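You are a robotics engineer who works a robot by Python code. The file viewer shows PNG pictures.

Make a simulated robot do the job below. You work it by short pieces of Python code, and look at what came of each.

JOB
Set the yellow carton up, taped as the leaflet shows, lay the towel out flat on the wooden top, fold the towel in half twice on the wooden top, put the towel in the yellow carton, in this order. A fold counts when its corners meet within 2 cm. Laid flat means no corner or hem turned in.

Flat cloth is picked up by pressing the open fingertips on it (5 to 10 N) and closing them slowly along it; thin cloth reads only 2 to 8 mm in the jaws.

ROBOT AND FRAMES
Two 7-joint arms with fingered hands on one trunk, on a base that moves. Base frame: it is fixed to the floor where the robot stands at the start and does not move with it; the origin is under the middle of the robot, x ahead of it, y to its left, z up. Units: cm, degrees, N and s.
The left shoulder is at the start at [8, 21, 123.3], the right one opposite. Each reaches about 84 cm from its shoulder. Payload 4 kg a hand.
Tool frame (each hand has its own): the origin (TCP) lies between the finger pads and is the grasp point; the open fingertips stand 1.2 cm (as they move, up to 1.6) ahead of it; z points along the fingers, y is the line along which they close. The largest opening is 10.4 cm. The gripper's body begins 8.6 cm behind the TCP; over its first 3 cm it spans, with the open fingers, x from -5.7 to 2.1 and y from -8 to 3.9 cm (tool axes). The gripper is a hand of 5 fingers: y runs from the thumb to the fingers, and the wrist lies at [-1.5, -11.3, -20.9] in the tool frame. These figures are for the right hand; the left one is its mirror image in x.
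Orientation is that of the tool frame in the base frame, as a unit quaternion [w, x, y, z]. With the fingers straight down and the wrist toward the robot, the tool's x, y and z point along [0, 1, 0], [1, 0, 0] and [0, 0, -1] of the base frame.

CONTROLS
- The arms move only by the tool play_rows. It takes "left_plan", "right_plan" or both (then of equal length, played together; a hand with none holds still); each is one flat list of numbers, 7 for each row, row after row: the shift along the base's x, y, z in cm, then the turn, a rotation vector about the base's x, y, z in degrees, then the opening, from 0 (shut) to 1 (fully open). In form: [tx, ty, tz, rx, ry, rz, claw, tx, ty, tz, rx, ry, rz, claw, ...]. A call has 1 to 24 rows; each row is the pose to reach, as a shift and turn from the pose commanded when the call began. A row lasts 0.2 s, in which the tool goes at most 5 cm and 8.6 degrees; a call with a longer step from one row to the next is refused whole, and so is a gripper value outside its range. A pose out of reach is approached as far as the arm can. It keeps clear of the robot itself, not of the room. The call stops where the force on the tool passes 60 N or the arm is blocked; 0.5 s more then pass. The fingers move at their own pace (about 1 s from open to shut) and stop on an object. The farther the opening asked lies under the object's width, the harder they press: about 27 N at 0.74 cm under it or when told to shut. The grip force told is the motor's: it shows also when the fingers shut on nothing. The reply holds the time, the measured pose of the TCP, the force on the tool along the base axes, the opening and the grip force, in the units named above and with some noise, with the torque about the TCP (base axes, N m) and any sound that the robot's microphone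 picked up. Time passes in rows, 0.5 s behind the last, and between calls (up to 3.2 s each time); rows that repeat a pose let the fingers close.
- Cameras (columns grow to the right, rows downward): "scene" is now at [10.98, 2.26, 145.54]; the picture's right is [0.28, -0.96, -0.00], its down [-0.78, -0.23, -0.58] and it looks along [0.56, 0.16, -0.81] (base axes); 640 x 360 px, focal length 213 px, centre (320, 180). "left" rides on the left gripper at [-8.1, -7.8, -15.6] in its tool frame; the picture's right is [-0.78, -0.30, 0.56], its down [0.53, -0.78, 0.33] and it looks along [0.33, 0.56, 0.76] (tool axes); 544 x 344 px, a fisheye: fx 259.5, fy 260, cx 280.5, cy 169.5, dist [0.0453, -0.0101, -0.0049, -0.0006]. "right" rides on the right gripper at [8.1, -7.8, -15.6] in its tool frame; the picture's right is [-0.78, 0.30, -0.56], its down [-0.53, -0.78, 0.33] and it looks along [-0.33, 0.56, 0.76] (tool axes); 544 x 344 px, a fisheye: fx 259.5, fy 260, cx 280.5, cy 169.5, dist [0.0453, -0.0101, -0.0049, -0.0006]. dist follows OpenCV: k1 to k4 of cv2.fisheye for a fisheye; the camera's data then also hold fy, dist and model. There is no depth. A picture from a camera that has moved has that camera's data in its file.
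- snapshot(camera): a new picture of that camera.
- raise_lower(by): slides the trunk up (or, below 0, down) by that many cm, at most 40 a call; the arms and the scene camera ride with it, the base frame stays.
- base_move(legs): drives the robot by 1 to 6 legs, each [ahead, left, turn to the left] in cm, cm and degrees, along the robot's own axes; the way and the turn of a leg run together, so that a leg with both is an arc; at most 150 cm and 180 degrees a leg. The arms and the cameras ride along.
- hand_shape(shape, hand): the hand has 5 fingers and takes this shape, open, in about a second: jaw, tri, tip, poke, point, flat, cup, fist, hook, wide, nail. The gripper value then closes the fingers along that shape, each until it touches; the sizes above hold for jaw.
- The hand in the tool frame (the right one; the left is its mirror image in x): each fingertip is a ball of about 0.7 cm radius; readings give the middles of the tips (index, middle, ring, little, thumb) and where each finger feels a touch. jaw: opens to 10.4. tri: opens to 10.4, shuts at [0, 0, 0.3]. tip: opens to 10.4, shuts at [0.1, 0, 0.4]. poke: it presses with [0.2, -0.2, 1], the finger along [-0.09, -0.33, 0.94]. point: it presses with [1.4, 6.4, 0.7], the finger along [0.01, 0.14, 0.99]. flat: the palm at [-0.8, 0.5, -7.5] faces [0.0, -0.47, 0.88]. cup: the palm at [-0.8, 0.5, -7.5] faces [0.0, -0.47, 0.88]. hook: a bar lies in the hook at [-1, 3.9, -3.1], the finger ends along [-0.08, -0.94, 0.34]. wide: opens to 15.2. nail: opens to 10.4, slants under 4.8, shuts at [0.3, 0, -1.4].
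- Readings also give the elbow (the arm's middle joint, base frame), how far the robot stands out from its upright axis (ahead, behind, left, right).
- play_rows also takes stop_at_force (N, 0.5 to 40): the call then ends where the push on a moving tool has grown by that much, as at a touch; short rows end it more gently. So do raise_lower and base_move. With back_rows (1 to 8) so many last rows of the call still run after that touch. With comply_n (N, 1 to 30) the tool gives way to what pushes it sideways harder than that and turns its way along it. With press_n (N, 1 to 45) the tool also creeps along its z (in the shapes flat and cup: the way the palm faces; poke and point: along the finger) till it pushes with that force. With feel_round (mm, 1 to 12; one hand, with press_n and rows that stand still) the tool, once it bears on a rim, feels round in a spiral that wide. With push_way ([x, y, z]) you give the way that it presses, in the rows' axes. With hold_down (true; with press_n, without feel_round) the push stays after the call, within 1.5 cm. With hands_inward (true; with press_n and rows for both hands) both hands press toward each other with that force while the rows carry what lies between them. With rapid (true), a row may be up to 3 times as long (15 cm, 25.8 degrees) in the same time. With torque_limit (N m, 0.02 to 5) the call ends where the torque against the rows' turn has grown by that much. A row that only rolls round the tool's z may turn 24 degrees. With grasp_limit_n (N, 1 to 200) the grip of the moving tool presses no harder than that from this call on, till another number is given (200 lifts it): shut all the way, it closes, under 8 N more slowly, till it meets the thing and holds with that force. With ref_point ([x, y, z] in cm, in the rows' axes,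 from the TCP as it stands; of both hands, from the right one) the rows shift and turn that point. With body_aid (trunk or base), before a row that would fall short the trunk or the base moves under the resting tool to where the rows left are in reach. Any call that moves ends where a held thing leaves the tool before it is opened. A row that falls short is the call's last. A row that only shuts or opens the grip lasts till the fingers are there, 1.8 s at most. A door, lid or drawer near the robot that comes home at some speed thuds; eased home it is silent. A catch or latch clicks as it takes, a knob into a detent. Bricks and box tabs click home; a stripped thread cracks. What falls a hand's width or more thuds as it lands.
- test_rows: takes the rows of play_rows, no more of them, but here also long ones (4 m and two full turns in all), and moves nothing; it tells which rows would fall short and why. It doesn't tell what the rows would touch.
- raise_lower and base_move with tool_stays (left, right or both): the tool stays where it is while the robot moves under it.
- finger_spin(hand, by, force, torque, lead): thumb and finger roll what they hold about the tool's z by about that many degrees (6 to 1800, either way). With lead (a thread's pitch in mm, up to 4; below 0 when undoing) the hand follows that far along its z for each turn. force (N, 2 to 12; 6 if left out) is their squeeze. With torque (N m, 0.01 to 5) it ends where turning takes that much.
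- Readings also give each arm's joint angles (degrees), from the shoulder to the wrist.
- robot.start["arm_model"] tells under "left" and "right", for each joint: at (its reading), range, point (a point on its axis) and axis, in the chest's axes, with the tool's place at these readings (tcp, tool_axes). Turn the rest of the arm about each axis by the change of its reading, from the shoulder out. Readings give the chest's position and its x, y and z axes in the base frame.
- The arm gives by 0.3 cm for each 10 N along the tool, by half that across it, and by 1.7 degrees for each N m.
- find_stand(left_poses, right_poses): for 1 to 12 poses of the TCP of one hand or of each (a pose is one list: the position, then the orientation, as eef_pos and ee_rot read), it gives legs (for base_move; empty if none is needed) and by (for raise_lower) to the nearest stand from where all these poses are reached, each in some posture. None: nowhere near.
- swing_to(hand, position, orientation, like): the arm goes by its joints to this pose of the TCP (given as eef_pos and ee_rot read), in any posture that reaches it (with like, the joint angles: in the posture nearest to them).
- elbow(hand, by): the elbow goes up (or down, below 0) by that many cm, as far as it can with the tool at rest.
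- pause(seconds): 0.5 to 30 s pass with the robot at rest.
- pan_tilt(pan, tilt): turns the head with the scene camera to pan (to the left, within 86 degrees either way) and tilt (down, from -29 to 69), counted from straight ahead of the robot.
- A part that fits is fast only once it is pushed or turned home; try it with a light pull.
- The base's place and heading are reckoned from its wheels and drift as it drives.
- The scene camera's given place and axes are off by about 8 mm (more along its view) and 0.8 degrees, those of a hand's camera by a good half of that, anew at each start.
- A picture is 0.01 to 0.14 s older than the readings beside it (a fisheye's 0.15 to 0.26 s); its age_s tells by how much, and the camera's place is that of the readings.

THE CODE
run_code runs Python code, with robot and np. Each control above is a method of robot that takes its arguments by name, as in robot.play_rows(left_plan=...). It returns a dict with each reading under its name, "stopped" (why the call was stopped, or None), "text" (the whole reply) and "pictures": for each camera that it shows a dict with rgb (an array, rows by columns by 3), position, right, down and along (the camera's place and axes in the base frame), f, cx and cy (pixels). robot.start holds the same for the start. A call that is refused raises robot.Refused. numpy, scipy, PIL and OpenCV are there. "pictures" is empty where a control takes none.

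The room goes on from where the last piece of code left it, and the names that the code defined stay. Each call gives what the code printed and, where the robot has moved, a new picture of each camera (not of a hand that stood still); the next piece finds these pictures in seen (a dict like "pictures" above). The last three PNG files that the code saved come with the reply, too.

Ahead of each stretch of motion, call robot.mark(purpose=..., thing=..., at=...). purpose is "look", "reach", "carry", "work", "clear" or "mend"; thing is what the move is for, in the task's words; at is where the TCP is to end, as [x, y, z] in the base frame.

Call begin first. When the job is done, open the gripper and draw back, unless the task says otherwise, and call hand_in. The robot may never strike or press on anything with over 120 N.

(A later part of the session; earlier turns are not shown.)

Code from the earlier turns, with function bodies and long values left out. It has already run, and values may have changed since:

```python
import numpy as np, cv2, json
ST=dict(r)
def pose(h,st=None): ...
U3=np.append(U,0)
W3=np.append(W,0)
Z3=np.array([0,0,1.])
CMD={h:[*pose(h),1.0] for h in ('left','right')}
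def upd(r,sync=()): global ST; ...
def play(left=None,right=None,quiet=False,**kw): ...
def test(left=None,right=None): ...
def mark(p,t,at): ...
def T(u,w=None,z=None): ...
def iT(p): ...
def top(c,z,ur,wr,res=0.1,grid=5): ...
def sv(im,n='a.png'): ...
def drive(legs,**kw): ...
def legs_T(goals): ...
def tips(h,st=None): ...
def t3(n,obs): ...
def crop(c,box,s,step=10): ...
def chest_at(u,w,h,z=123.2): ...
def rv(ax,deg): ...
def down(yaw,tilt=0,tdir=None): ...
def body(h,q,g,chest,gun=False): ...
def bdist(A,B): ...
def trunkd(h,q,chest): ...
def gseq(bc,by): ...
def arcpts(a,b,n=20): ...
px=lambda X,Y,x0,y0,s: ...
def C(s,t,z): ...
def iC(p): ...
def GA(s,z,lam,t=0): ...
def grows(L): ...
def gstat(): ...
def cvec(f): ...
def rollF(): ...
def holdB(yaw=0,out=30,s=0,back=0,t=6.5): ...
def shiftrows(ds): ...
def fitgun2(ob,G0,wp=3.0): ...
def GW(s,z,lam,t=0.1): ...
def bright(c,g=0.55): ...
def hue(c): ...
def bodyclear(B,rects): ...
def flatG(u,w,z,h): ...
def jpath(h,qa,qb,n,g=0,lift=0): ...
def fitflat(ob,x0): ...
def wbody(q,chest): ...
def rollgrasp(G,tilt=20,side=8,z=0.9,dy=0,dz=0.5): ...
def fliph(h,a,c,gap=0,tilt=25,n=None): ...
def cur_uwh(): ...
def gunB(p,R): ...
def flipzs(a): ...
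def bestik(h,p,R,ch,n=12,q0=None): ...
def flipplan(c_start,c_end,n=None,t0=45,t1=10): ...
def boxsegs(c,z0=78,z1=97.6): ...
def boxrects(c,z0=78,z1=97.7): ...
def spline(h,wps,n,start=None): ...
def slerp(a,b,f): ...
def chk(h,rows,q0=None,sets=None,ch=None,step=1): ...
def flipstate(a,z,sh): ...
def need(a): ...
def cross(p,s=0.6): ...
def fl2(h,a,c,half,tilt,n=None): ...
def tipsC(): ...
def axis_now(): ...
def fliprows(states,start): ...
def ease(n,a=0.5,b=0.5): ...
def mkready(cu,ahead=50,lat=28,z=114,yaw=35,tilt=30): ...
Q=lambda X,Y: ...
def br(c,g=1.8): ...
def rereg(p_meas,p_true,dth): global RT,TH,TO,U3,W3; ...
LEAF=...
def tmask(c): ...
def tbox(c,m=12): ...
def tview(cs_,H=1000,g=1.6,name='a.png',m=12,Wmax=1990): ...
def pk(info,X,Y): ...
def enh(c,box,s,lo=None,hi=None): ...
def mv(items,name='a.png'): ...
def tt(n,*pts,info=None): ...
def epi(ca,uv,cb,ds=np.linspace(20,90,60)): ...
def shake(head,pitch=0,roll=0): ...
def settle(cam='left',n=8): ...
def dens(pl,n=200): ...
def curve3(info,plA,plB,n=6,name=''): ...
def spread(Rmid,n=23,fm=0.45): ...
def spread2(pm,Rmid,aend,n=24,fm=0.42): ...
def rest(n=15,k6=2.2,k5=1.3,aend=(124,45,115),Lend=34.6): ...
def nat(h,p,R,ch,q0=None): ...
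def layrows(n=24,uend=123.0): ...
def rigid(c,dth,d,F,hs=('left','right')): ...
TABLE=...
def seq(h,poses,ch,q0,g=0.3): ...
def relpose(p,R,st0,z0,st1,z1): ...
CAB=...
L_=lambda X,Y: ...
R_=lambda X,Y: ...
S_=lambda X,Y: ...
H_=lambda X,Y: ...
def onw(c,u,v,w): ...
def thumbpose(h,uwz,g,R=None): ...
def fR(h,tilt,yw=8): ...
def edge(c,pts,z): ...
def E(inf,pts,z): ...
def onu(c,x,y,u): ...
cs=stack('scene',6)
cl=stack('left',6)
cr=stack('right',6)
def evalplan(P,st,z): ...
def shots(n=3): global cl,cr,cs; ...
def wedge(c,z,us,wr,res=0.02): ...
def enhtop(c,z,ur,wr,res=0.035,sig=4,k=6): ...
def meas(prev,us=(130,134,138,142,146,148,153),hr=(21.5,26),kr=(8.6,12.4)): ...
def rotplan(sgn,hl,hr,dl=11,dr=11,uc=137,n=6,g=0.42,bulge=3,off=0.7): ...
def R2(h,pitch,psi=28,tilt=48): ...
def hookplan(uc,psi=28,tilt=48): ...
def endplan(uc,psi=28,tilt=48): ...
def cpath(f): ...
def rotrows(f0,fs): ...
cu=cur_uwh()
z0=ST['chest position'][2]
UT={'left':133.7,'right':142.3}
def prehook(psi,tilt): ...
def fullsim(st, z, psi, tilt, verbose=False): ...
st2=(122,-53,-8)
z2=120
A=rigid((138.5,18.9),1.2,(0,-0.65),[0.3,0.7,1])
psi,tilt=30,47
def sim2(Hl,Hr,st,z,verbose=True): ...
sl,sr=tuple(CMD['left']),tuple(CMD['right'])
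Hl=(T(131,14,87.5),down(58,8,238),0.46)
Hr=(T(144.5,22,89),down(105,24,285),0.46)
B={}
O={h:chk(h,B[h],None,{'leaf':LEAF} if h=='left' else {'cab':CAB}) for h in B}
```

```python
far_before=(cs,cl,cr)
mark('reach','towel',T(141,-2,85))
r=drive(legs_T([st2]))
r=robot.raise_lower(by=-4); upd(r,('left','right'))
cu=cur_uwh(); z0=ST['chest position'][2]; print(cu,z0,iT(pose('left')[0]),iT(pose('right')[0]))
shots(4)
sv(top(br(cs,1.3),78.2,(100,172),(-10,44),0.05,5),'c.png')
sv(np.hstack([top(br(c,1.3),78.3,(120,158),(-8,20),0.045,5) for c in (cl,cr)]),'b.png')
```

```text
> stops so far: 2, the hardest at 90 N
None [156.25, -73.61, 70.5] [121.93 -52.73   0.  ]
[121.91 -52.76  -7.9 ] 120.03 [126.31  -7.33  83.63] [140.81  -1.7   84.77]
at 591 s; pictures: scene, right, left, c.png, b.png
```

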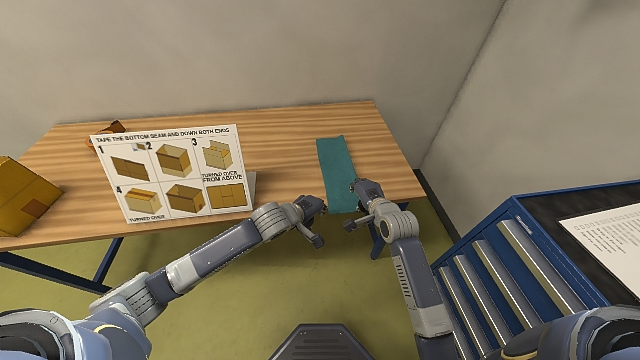

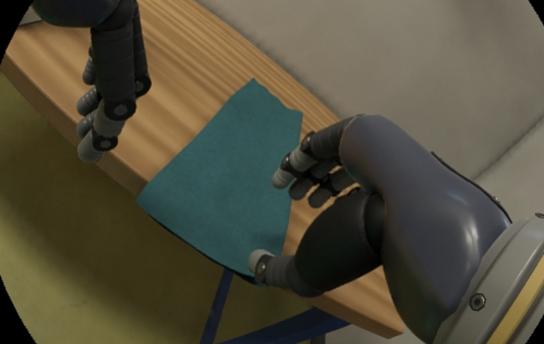

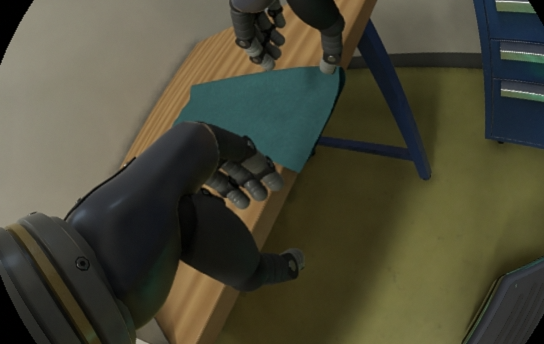

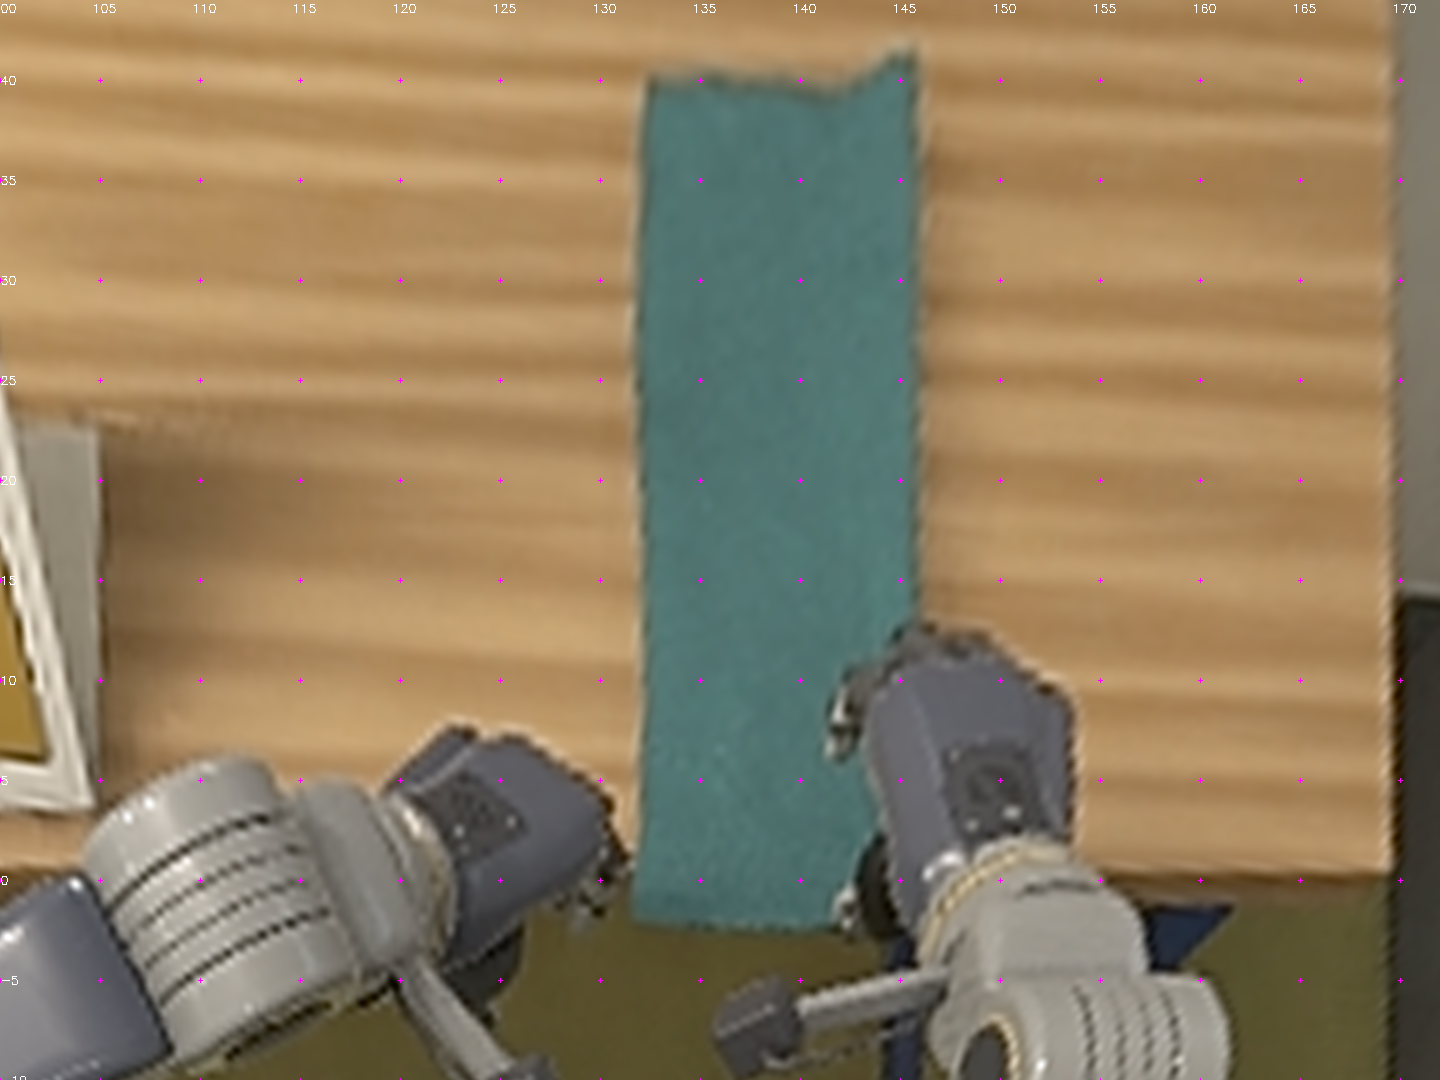

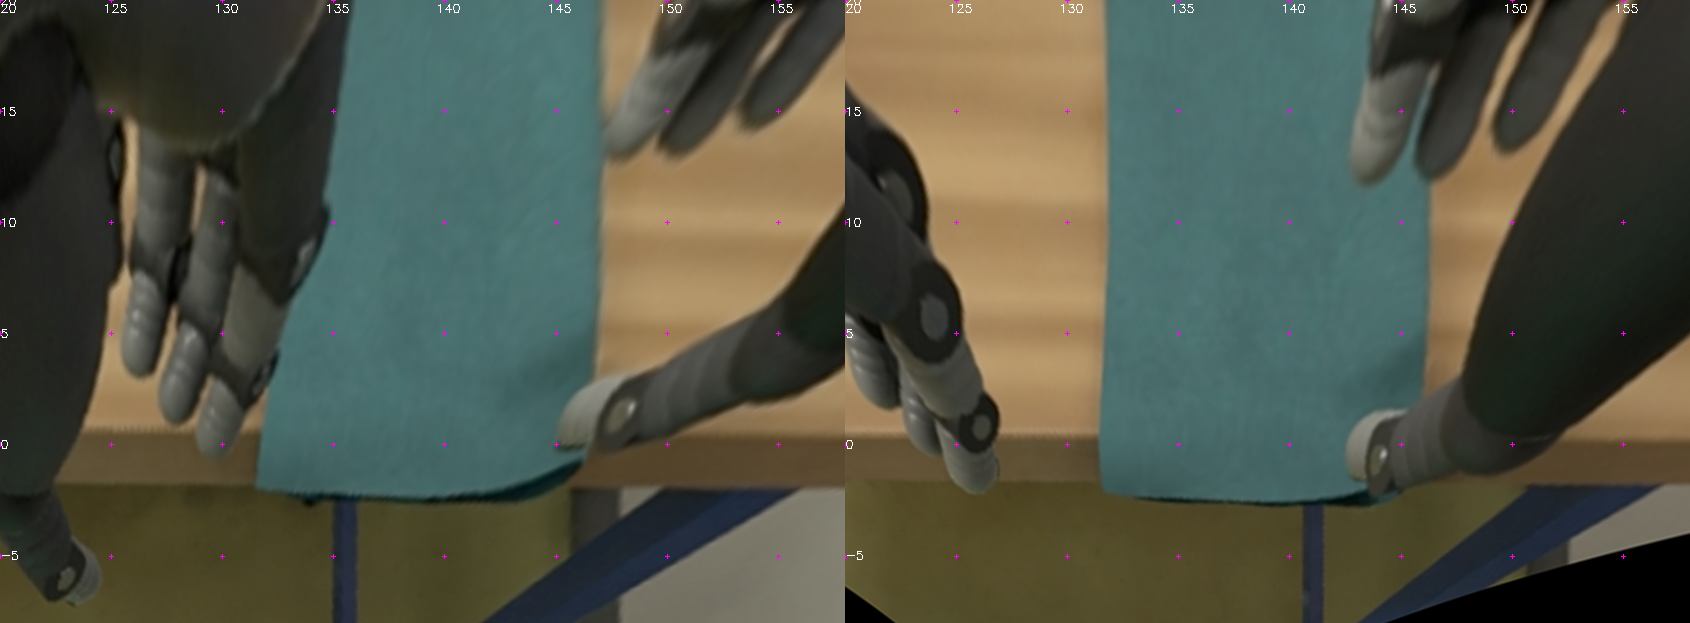

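```python
UT={'left':133.9,'right':142.7}
ph=prehook(psi,tilt); A={}
A['left']=spline('left',[(ph['left'][0]+Z3*3.5-W3*2.0-U3*3.2,slerp(CMD['left'][1],ph['left'][1],0.7),0.46),ph['left']],11)
A['right']=spline('right',[(ph['right'][0]+Z3*4.5-W3*0.8+U3*0.8,slerp(CMD['right'][1],ph['right'][1],0.7),0.46),ph['right']],11)
O={h:chk(h,A[h],None,{'tab':TABLE,'cab':CAB} if h=='right' else {'tab':TABLE}) for h in A}
print([round(float(bdist(body('left',a[0],0.46,None),body('right',b[0],0.46,None))),1) for a,b in zip(O['left'],O['right'])])
for h in A: print([ (iT(x[0]+x[1].apply([0,-3.2,0.3]))).round(1).tolist()[1:] for x in A[h]])
t=test(A['left'],A['right'])
```

```text
left max step 1.8 4.2
right max step 1.6 3.5
left ep 0.0 marg [42, 41, 42, 42, 38, 34, 30, 28, 31, 39, 52] q [  53.    3.  -94.   75. -112.  -20.  119.]
    tab [6.3, 6.4, 6.4, 6.4, 6.2, 5.8, 5.2, 4.2, 3.1, 2.1, 1.6]
right ep 0.0 marg [40, 38, 40, 42, 43, 44, 45, 45, 46, 47, 48] q [  59.    0.  -42.   74.   94.  -54. -105.]
    tab [6.5, 6.8, 7.0, 7.1, 7.0, 6.7, 6.0, 4.8, 3.4, 2.2, 1.5]
    cab [25.1, 23.6, 22.0, 20.6, 19.3, 18.1, 17.1, 16.2, 15.5, 15.1, 14.9]
[4.2, 4.9, 5.5, 6.2, 6.6, 6.9, 6.9, 6.1, 4.8, 3.6, 3.0]
[[-9.6, 82.8], [-9.4, 82.6], [-9.2, 82.3], [-8.9, 81.9], [-8.5, 81.4], [-8.1, 80.7], [-7.5, 79.7], [-6.8, 78.6], [-6.0, 77.2], [-5.3, 76.1], [-5.0, 75.5]]
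[[-4.8, 83.2], [-5.2, 83.2], [-5.7, 83.0], [-6.0, 82.8], [-6.2, 82.3], [-6.3, 81.6], [-6.3, 80.6], [-6.0, 79.2], [-5.6, 77.6], [-5.2, 76.2], [-5.0, 75.5]]
every row is in reach
left fingertips at the last pose, as now bent (base frame): [[180.2, -26.2, 79.9], [178.9, -25.1, 79.9], [177.5, -24.2, 80.2], [175.8, -23.8, 81.2], [176.8, -29.1, 75.4]]
right fingertips at the last pose, as now bent (base frame): [[184.8, -27.3, 80.1], [186.4, -26.7, 80.1], [188.1, -26.4, 80.4], [189.8, -26.7, 81.3], [186.7, -31.2, 75.6]]
at 591 s; pictures: scene
```

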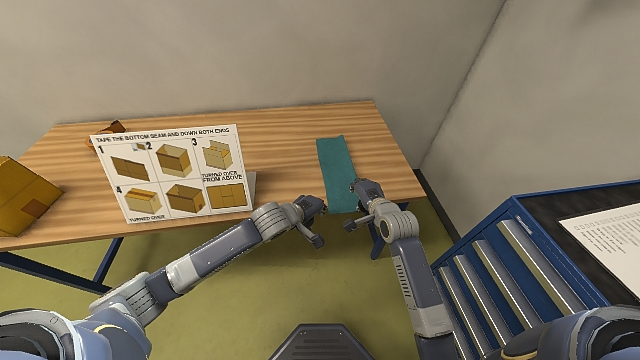

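```python
G=0.6
ph={h:thumbpose(h,(UT[h]+sg*0.3,-4.3,76.2),G,R2(h,0,psi,tilt)) for h,sg in(('left',-1),('right',1))}
A['left']=spline('left',[(ph['left'][0]+Z3*2.6-W3*2.2-U3*3.2,slerp(CMD['left'][1],ph['left'][1],0.7),0.56),ph['left']],11)
A['right']=spline('right',[(ph['right'][0]+Z3*3.5-W3*1.0+U3*0.8,slerp(CMD['right'][1],ph['right'][1],0.7),0.56),ph['right']],11)
O={h:chk(h,A[h],None,{'tab':TABLE}) for h in A}
print([round(float(bdist(body('left',a[0],G,None),body('right',b[0],G,None))),1) for a,b in zip(O['left'],O['right'])])
mark('reach','towel',A['right'][-1][0])
r=play(A['left'],A['right'])
print(iT(ST['left_elbow']),iT(ST['right_elbow']),ST['stands out'])
for h in A: print(np.array([iT(t) for t in tips(h)]).round(1).tolist())
shots(4)
inf=mv([(cl,(200,110,420,300),4.3),(cr,(140,110,360,300),4.3)],'a.png')
```

```text
left max step 1.6 4.2
right max step 1.3 3.5
left ep 0.0 marg [42, 42, 43, 44, 42, 39, 37, 35, 37, 40, 29] q [  78.   -5. -109.   75. -129.  -12.  126.]
    tab [6.2, 6.2, 6.2, 6.2, 6.0, 5.7, 5.3, 4.7, 3.9, 3.4, 3.1]
right ep 0.0 marg [40, 38, 40, 42, 43, 44, 44, 45, 46, 47, 49] q [  58.    2.  -45.   76.   94.  -51. -102.]
    tab [6.4, 6.6, 6.7, 6.7, 6.5, 6.2, 5.7, 5.1, 4.4, 3.5, 3.1]
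[4.1, 4.6, 5.0, 5.5, 5.8, 5.9, 5.8, 4.5, 3.1, 2.0, 1.4]
  > left joints allow a turn about the tool's z of: [0.0, -170.0]
  > right joints allow a turn about the tool's z of: [100.0, -290.0]
  > stops so far: 2, the hardest at 90 N
left p [178.89 -26.57  79.14] err [-0.16  0.11 -0.13] rerr 0.3 F [0.5, 0.1, 0.6] w 6.06 gf 0.0 q [88.9, -2.0, -123.0, 75.7, -121.3, -14.1, 121.8]
right p [185.86 -28.11  79.34] err [ 0.01 -0.03  0.07] rerr 0.4 F [0.3, -0.2, 0.2] w 6.19 gf 0.1 q [66.6, 1.1, -52.9, 76.8, 93.1, -51.1, -101.0]
[102.05 -43.49  89.96] [143.65 -49.25  89.89] [57.8, 27.0, 27.6, 33.4]
[[136.6, 0.1, 81.6], [135.1, 1.0, 81.6], [133.6, 1.5, 81.9], [131.9, 1.7, 83.0], [133.4, -4.2, 76.1]]
[[139.8, -0.0, 81.8], [141.3, 0.8, 81.9], [142.9, 1.6, 82.2], [144.5, 1.7, 83.1], [143.0, -4.3, 76.3]]
at 594 s; pictures: scene, right, left, a.png
```

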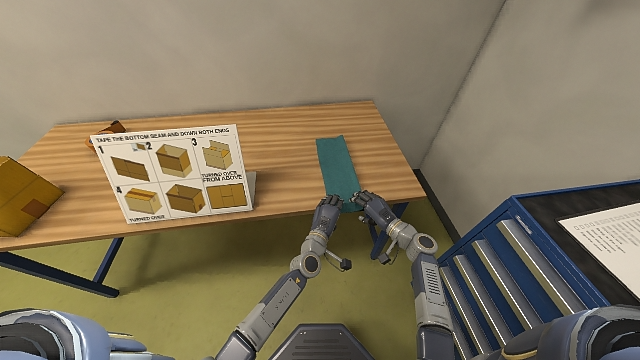

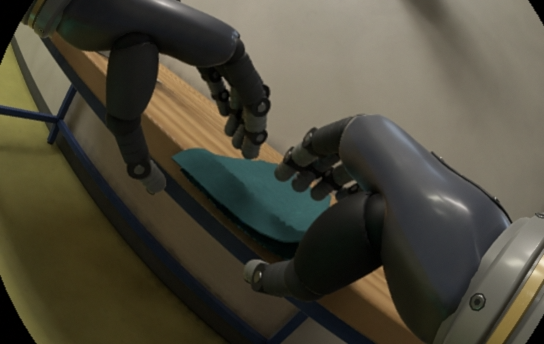

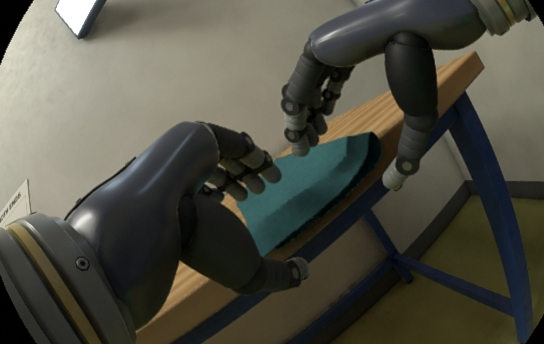

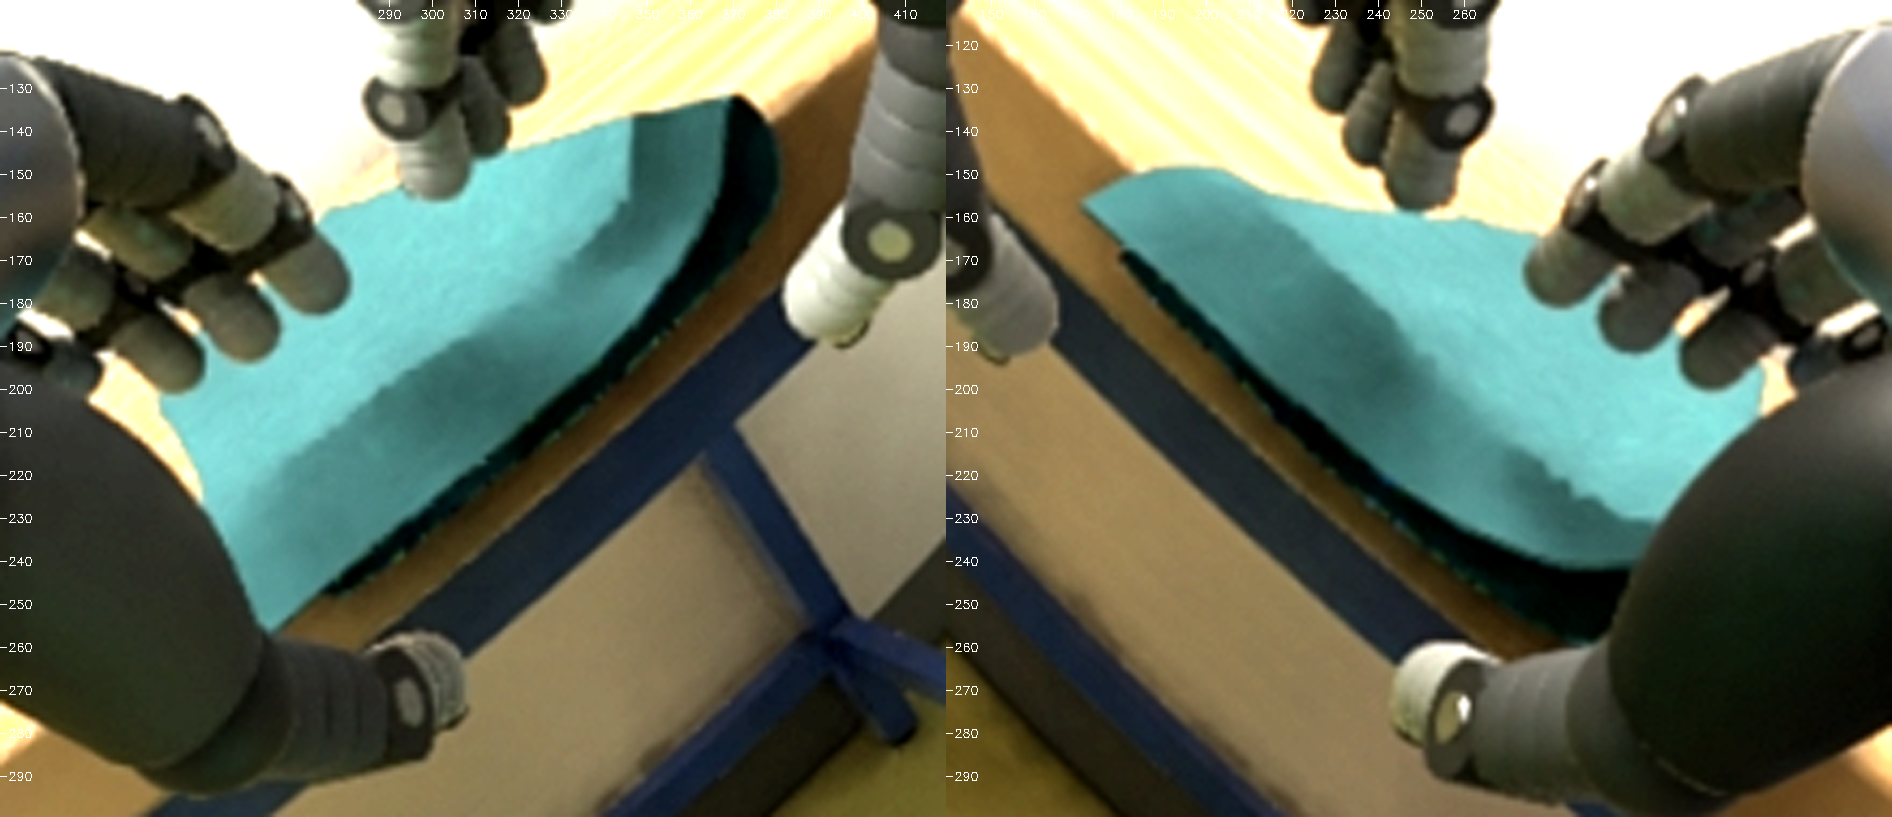

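```python
t3('lower corner',[pk(inf,322,594),pk(inf,1120,257)])
inf2=mv([(cl,(240,215,310,275),12),(cr,(155,135,225,195),12)],'a.png')
for w in (-2.2,-1.9,-1.6): print(w,'upper corner',iT(onw(*pk(inf,1082,205),w)),'lower',iT(onw(*pk(inf,1120,257),w)),'loop top',iT(onw(*pk(inf,737,95),w)),'loop out',iT(onw(*pk(inf,782,165),w)),'loop bot',iT(onw(*pk(inf,745,255),w)))
sv(crop(br(cs,1.3),(300,170,400,230),14),'b.png')
```

```text
lower corner [133.08  -1.78  77.4 ] [0.33, 0.33]
-2.2 upper corner [83.79 12.34 77.45] lower [85.07 12.6  77.22] loop top [96.29 14.91 79.99] loop out [96.28 14.9  78.37] loop bot [94.57 14.55 77.54]
-1.9 upper corner [83.55 12.6  77.34] lower [84.85 12.86 77.1 ] loop top [96.41 15.24 79.92] loop out [96.4  15.24 78.27] loop bot [94.66 14.88 77.43]
-1.6 upper corner [83.3  12.85 77.22] lower [84.63 13.12 76.98] loop top [96.53 15.57 79.85] loop out [96.52 15.57 78.17] loop bot [94.75 15.2  77.31]
at 594 s; pictures: a.png, b.png
```

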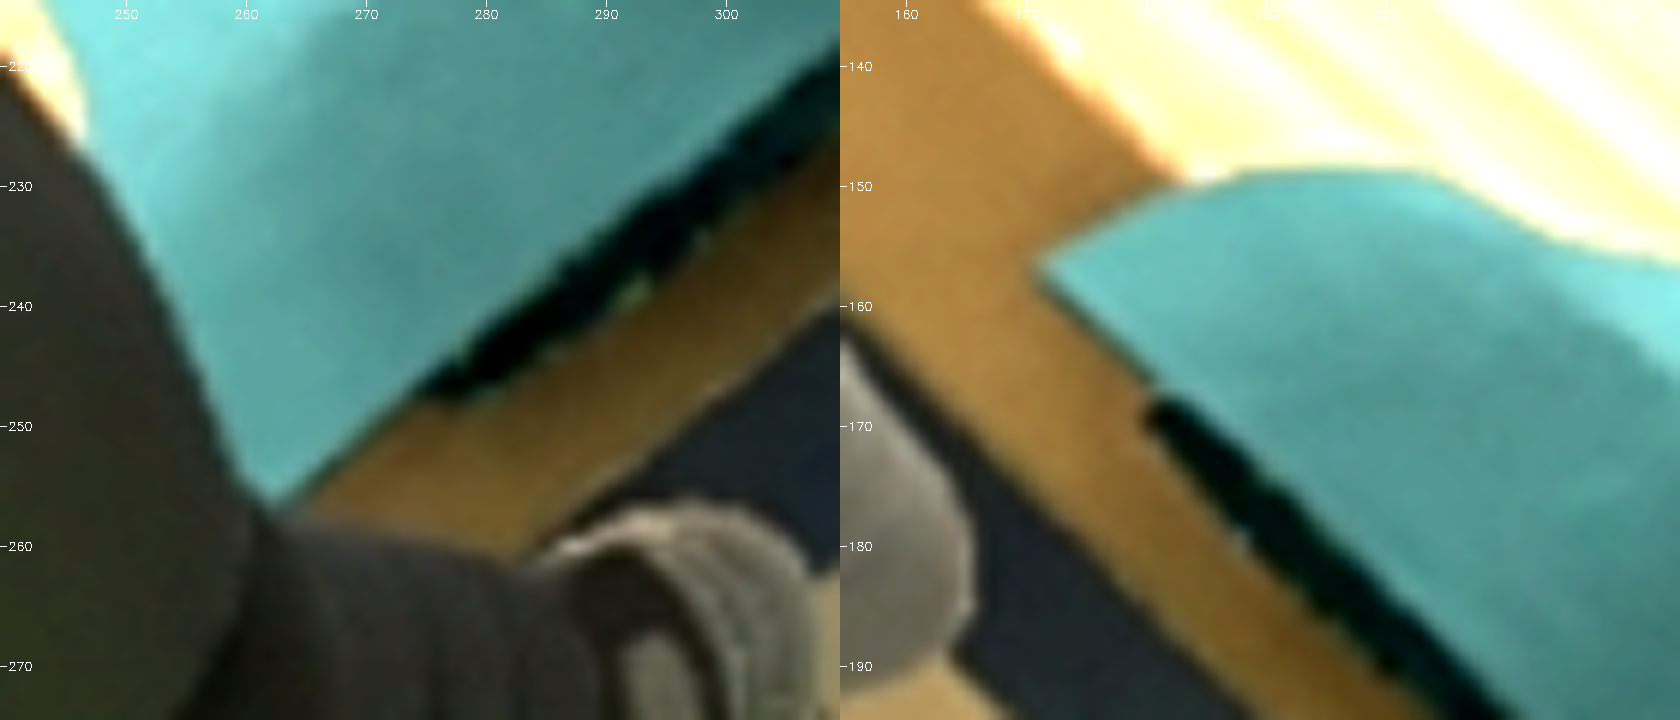

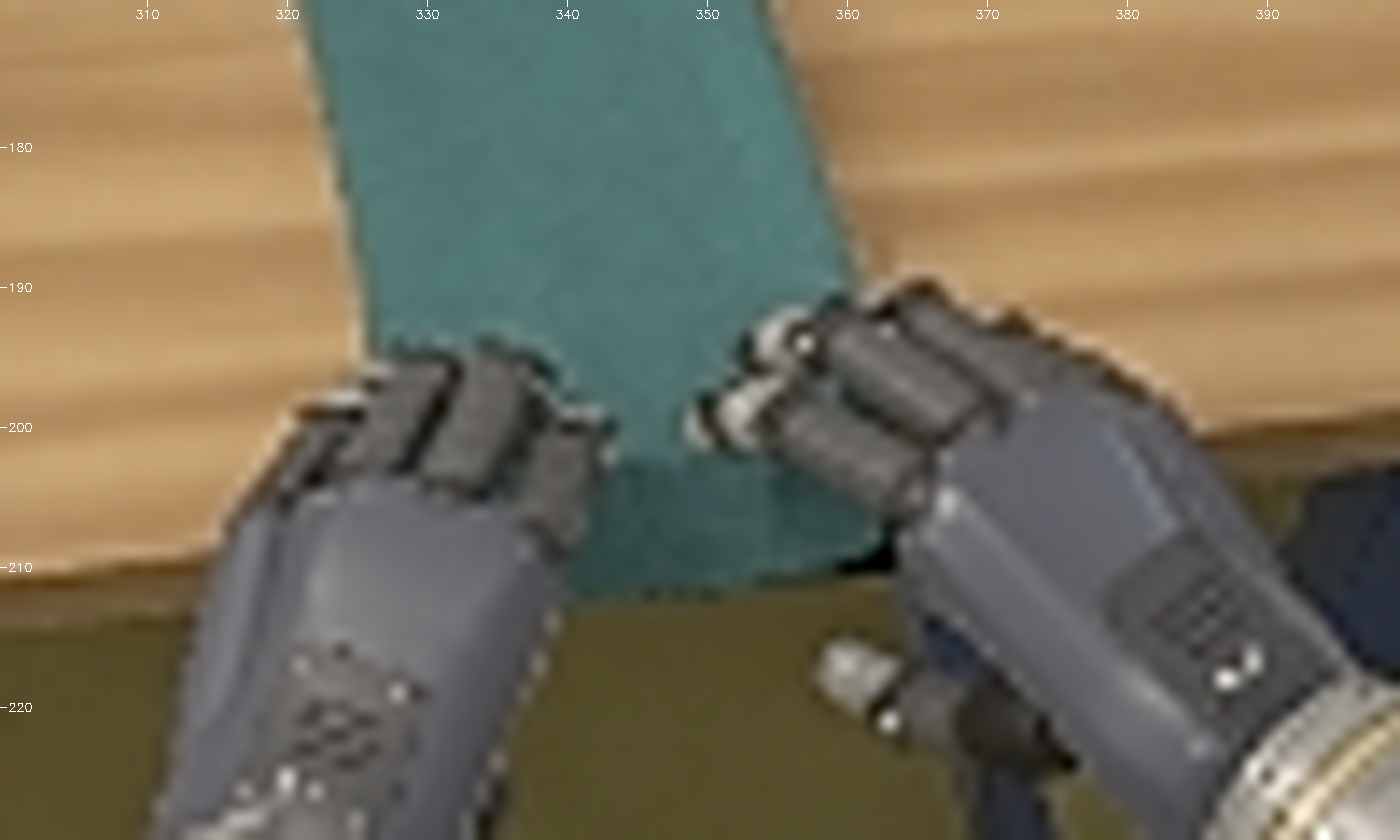

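```python
obs0=(cs,cl,cr)
Rv=down(86.5); WC=17.3
def tipTCP(u,z,g=0.95): # thumb tip centre over (u, .)
    return (T(u,WC,z+0.3)-RT.apply([(0.83+5.15*g)*-np.cos(np.radians(86.5)),0,0]),Rv,g)
hov=tipTCP(144.6,81.7)
p0=CMD['right'][0]
A=spline('right',[(p0+Z3*4+U3*1.5-W3*0.8,rv(U3,-5)*CMD['right'][1],0.62),(T(146,4,87),slerp(CMD['right'][1],Rv,0.55),0.75),(hov[0]+Z3*2.5-W3*2,slerp(CMD['right'][1],Rv,0.95),0.92),hov],14)
O=chk('right',A,None,{'cab':CAB,'tab':TABLE})
BL=body('left',ST['left_joint angles'],G,None)
print([round(float(bdist(BL,body('right',b[0],r_[2],None))),1) for b,r_ in zip(O,A)])
t=test(None,A+[tipTCP(146.1,79.0)])
```

```text
right max step 2.7 6.0
right ep 0.0 marg [41, 41, 43, 45, 48, 53, 55, 59, 61, 58, 58, 47, 37, 32] q [  6.  59. -43.  34.  27. -50.  15.]
    cab [14.8, 13.9, 13.6, 13.8, 14.6, 15.9, 16.4, 14.7, 13.8, 13.7, 14.5, 16.0, 17.6, 18.5]
    tab [4.3, 5.4, 6.4, 6.9, 6.9, 6.5, 6.2, 6.4, 6.7, 6.7, 6.3, 5.2, 3.7, 2.8]
[2.5, 4.0, 5.5, 6.8, 8.0, 9.3, 9.2, 9.1, 9.2, 9.8, 10.5, 11.4, 12.2, 12.4]
every row is in reach
right fingertips at the last pose, as now bent (base frame): [[194.7, -6.2, 78.9], [196.4, -6.6, 78.9], [198.0, -7.0, 79.3], [199.5, -7.2, 80.5], [193.3, -13.8, 79.0]]
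at 594 s; pictures: scene
```

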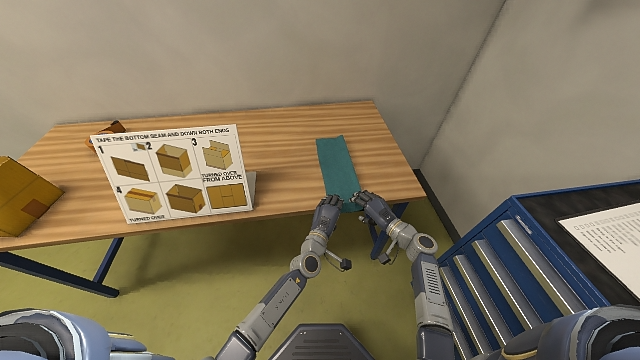

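```python
mark('reach','towel',A[-1][0])
r=play(None,A)
print(np.array([iT(t) for t in tips('right')]).round(2).tolist())
shots(4)
inf=mv([(cl,(230,100,420,270),5),(cr,(150,60,400,344),3.3)],'a.png')
sv(crop(br(cs,1.3),(300,130,400,220),11),'b.png')
```

```text
> right joints allow a turn about the tool's z of: [50.0, -40.0]
  > stops so far: 2, the hardest at 90 N
right p [192.8   -9.92  82.03] err [-0.08 -0.28  0.03] rerr 0.2 F [-0.6, -0.1, 0.9] w 9.46 gf 0.1 q [8.5, 58.8, -46.3, 37.5, 28.2, -51.1, 17.0]
[[144.72, 22.19, 81.62], [146.3, 22.54, 81.64], [148.06, 22.56, 82.0], [149.52, 22.24, 83.83], [144.57, 11.35, 81.77]]
at 597 s; pictures: scene, right, a.png, b.png
```

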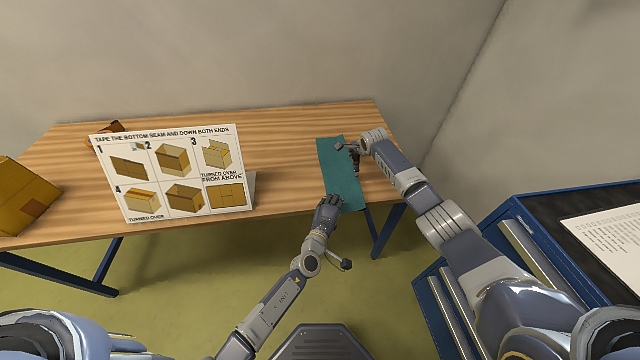

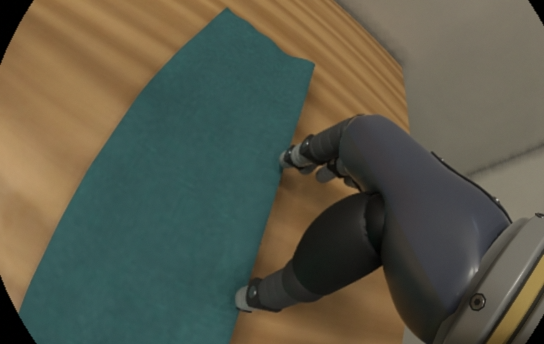

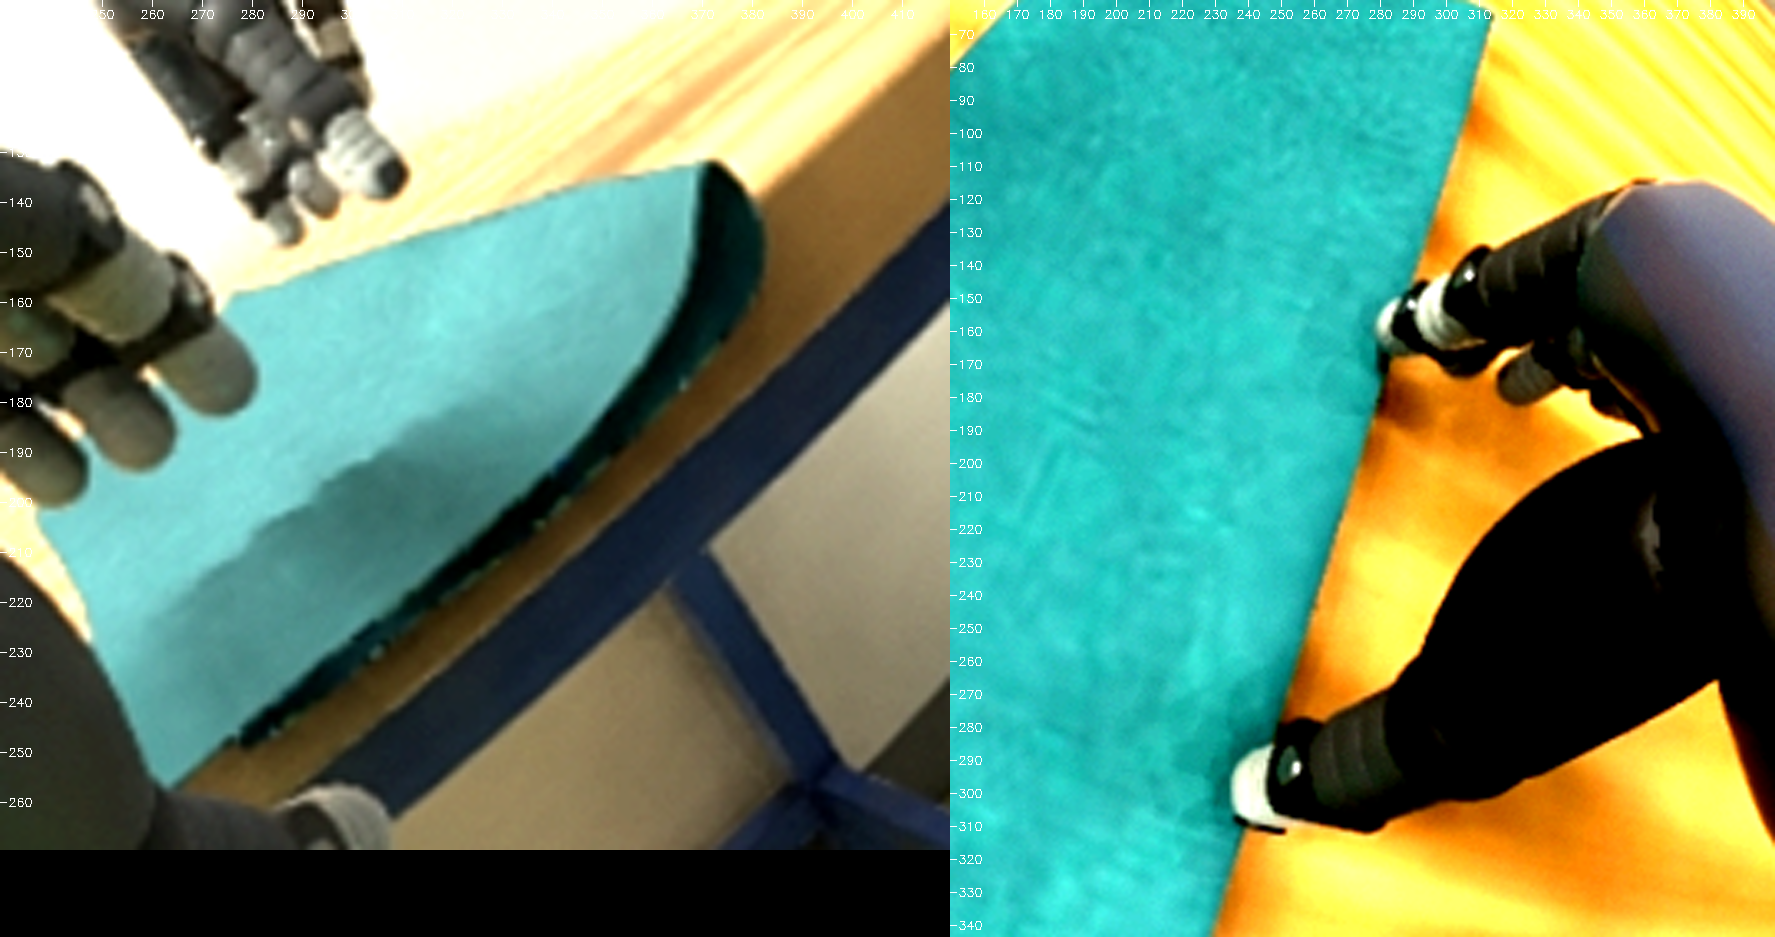

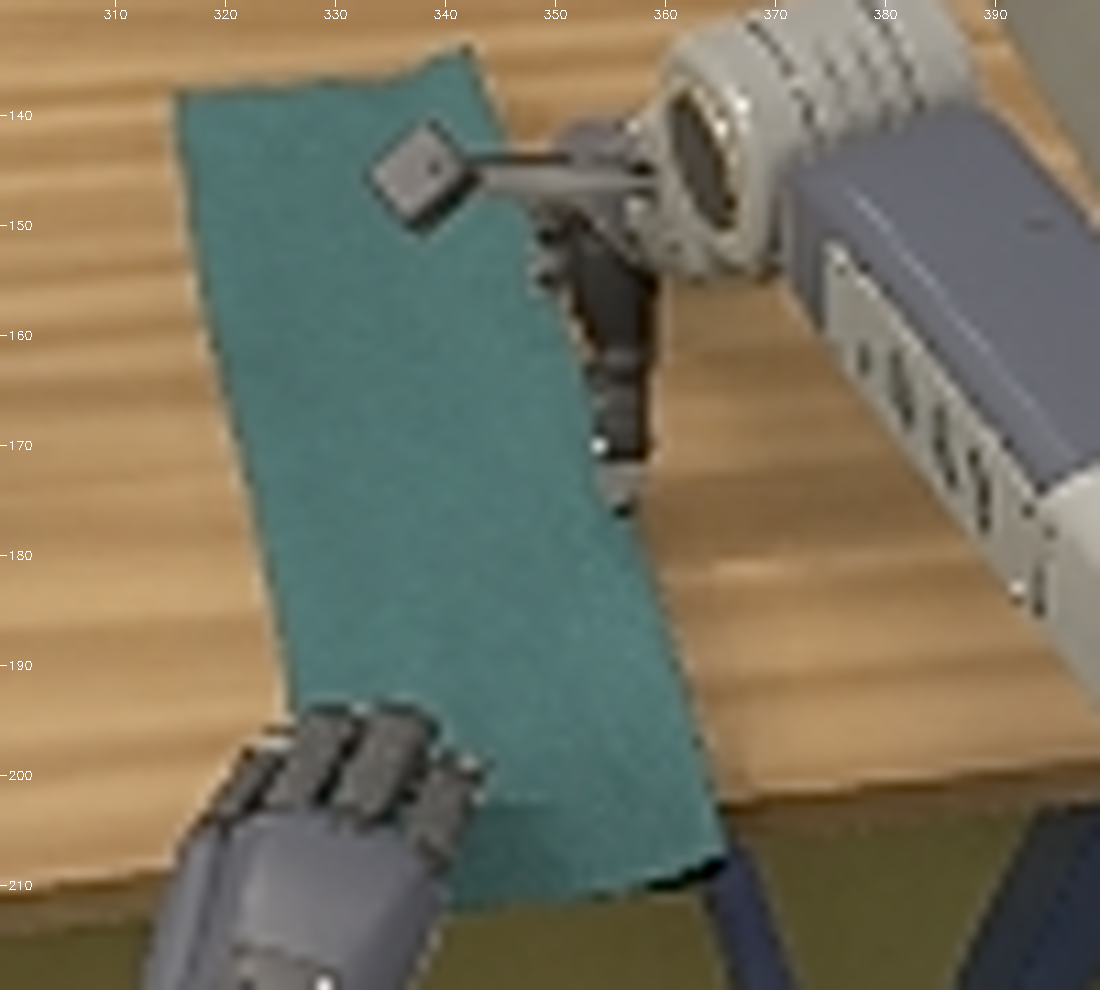

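```python
inf[1]=(inf[1][0],inf[1][1],inf[1][2],950)
for z in (79.5,79.8,80.1):
    print(z,'R',E(inf,[(1215,930),(1280,715),(1330,555),(1378,400),(1430,230),(1480,60)],z))
    print(z,'L',E(inf,[(700,162),(560,195),(400,245),(300,278),(240,295)],z))
print('far corners',E([(cr,(0,0,544,344),1,0)],[(228,8),(280,50),(314,64)],78.6))
```

```text
79.5 R [[145.2, 8.3], [145.2, 13.2], [145.2, 17.2], [145.2, 21.7], [145.2, 27.9], [145.2, 36.9]]
79.5 L [[146.2, 0.5], [146.6, 7.2], [146.4, 18.6], [146.0, 30.5], [146.0, 42.8]]
79.8 R [[145.1, 8.3], [145.0, 13.2], [145.1, 17.1], [145.1, 21.5], [145.1, 27.6], [145.0, 36.5]]
79.8 L [[145.4, -0.8], [145.8, 5.5], [145.6, 16.2], [145.2, 27.3], [145.2, 38.9]]
80.1 R [[144.9, 8.3], [144.9, 13.1], [144.9, 17.0], [144.9, 21.3], [145.0, 27.3], [144.9, 36.0]]
80.1 L [[144.7, -2.1], [145.0, 3.8], [144.8, 13.8], [144.4, 24.2], [144.4, 34.9]]
far corners [[131.8, 40.2], [140.4, 39.2], [145.5, 41.7]]
at 597 s; pictures: none, as the robot has not moved
```

```python
A=[tipTCP(u,z) for u,z in((144.65,81.3),(144.7,80.85),(144.95,80.55),(145.25,80.25),(145.55,79.9),(145.8,79.55),(146.0,79.25),(146.1,79.05))]
mark('work','towel',A[-1][0])
r=play(None,A,stop_at_force=6)
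print(np.array([iT(t) for t in tips('right')]).round(2).tolist())
def look2():
    global inf
    shots(4)
    inf=mv([(cl,(230,100,420,270),5),(cr,(0,0,400,344),2.5)],'a.png')
    sv(np.hstack([top(br(c,1.3),78.5,(126,152),(-5,44),0.05,5) for c in (obs0[0],cs,cr)]),'b.png')
look2()
```

```text
> right joints allow a turn about the tool's z of: [40.0, -30.0]
  > stops so far: 2, the hardest at 90 N
right p [194.32  -9.97  79.42] err [-0.03 -0.03  0.07] rerr 0.3 F [1.3, 0.3, 0.3] w 9.46 gf 0.0 q [8.3, 58.0, -45.5, 32.4, 29.4, -46.1, 13.7]
[[146.22, 22.45, 79.02], [147.8, 22.8, 79.04], [149.56, 22.81, 79.4], [151.02, 22.49, 81.23], [146.07, 11.61, 79.15]]
at 599 s; pictures: scene, right, a.png, b.png
```

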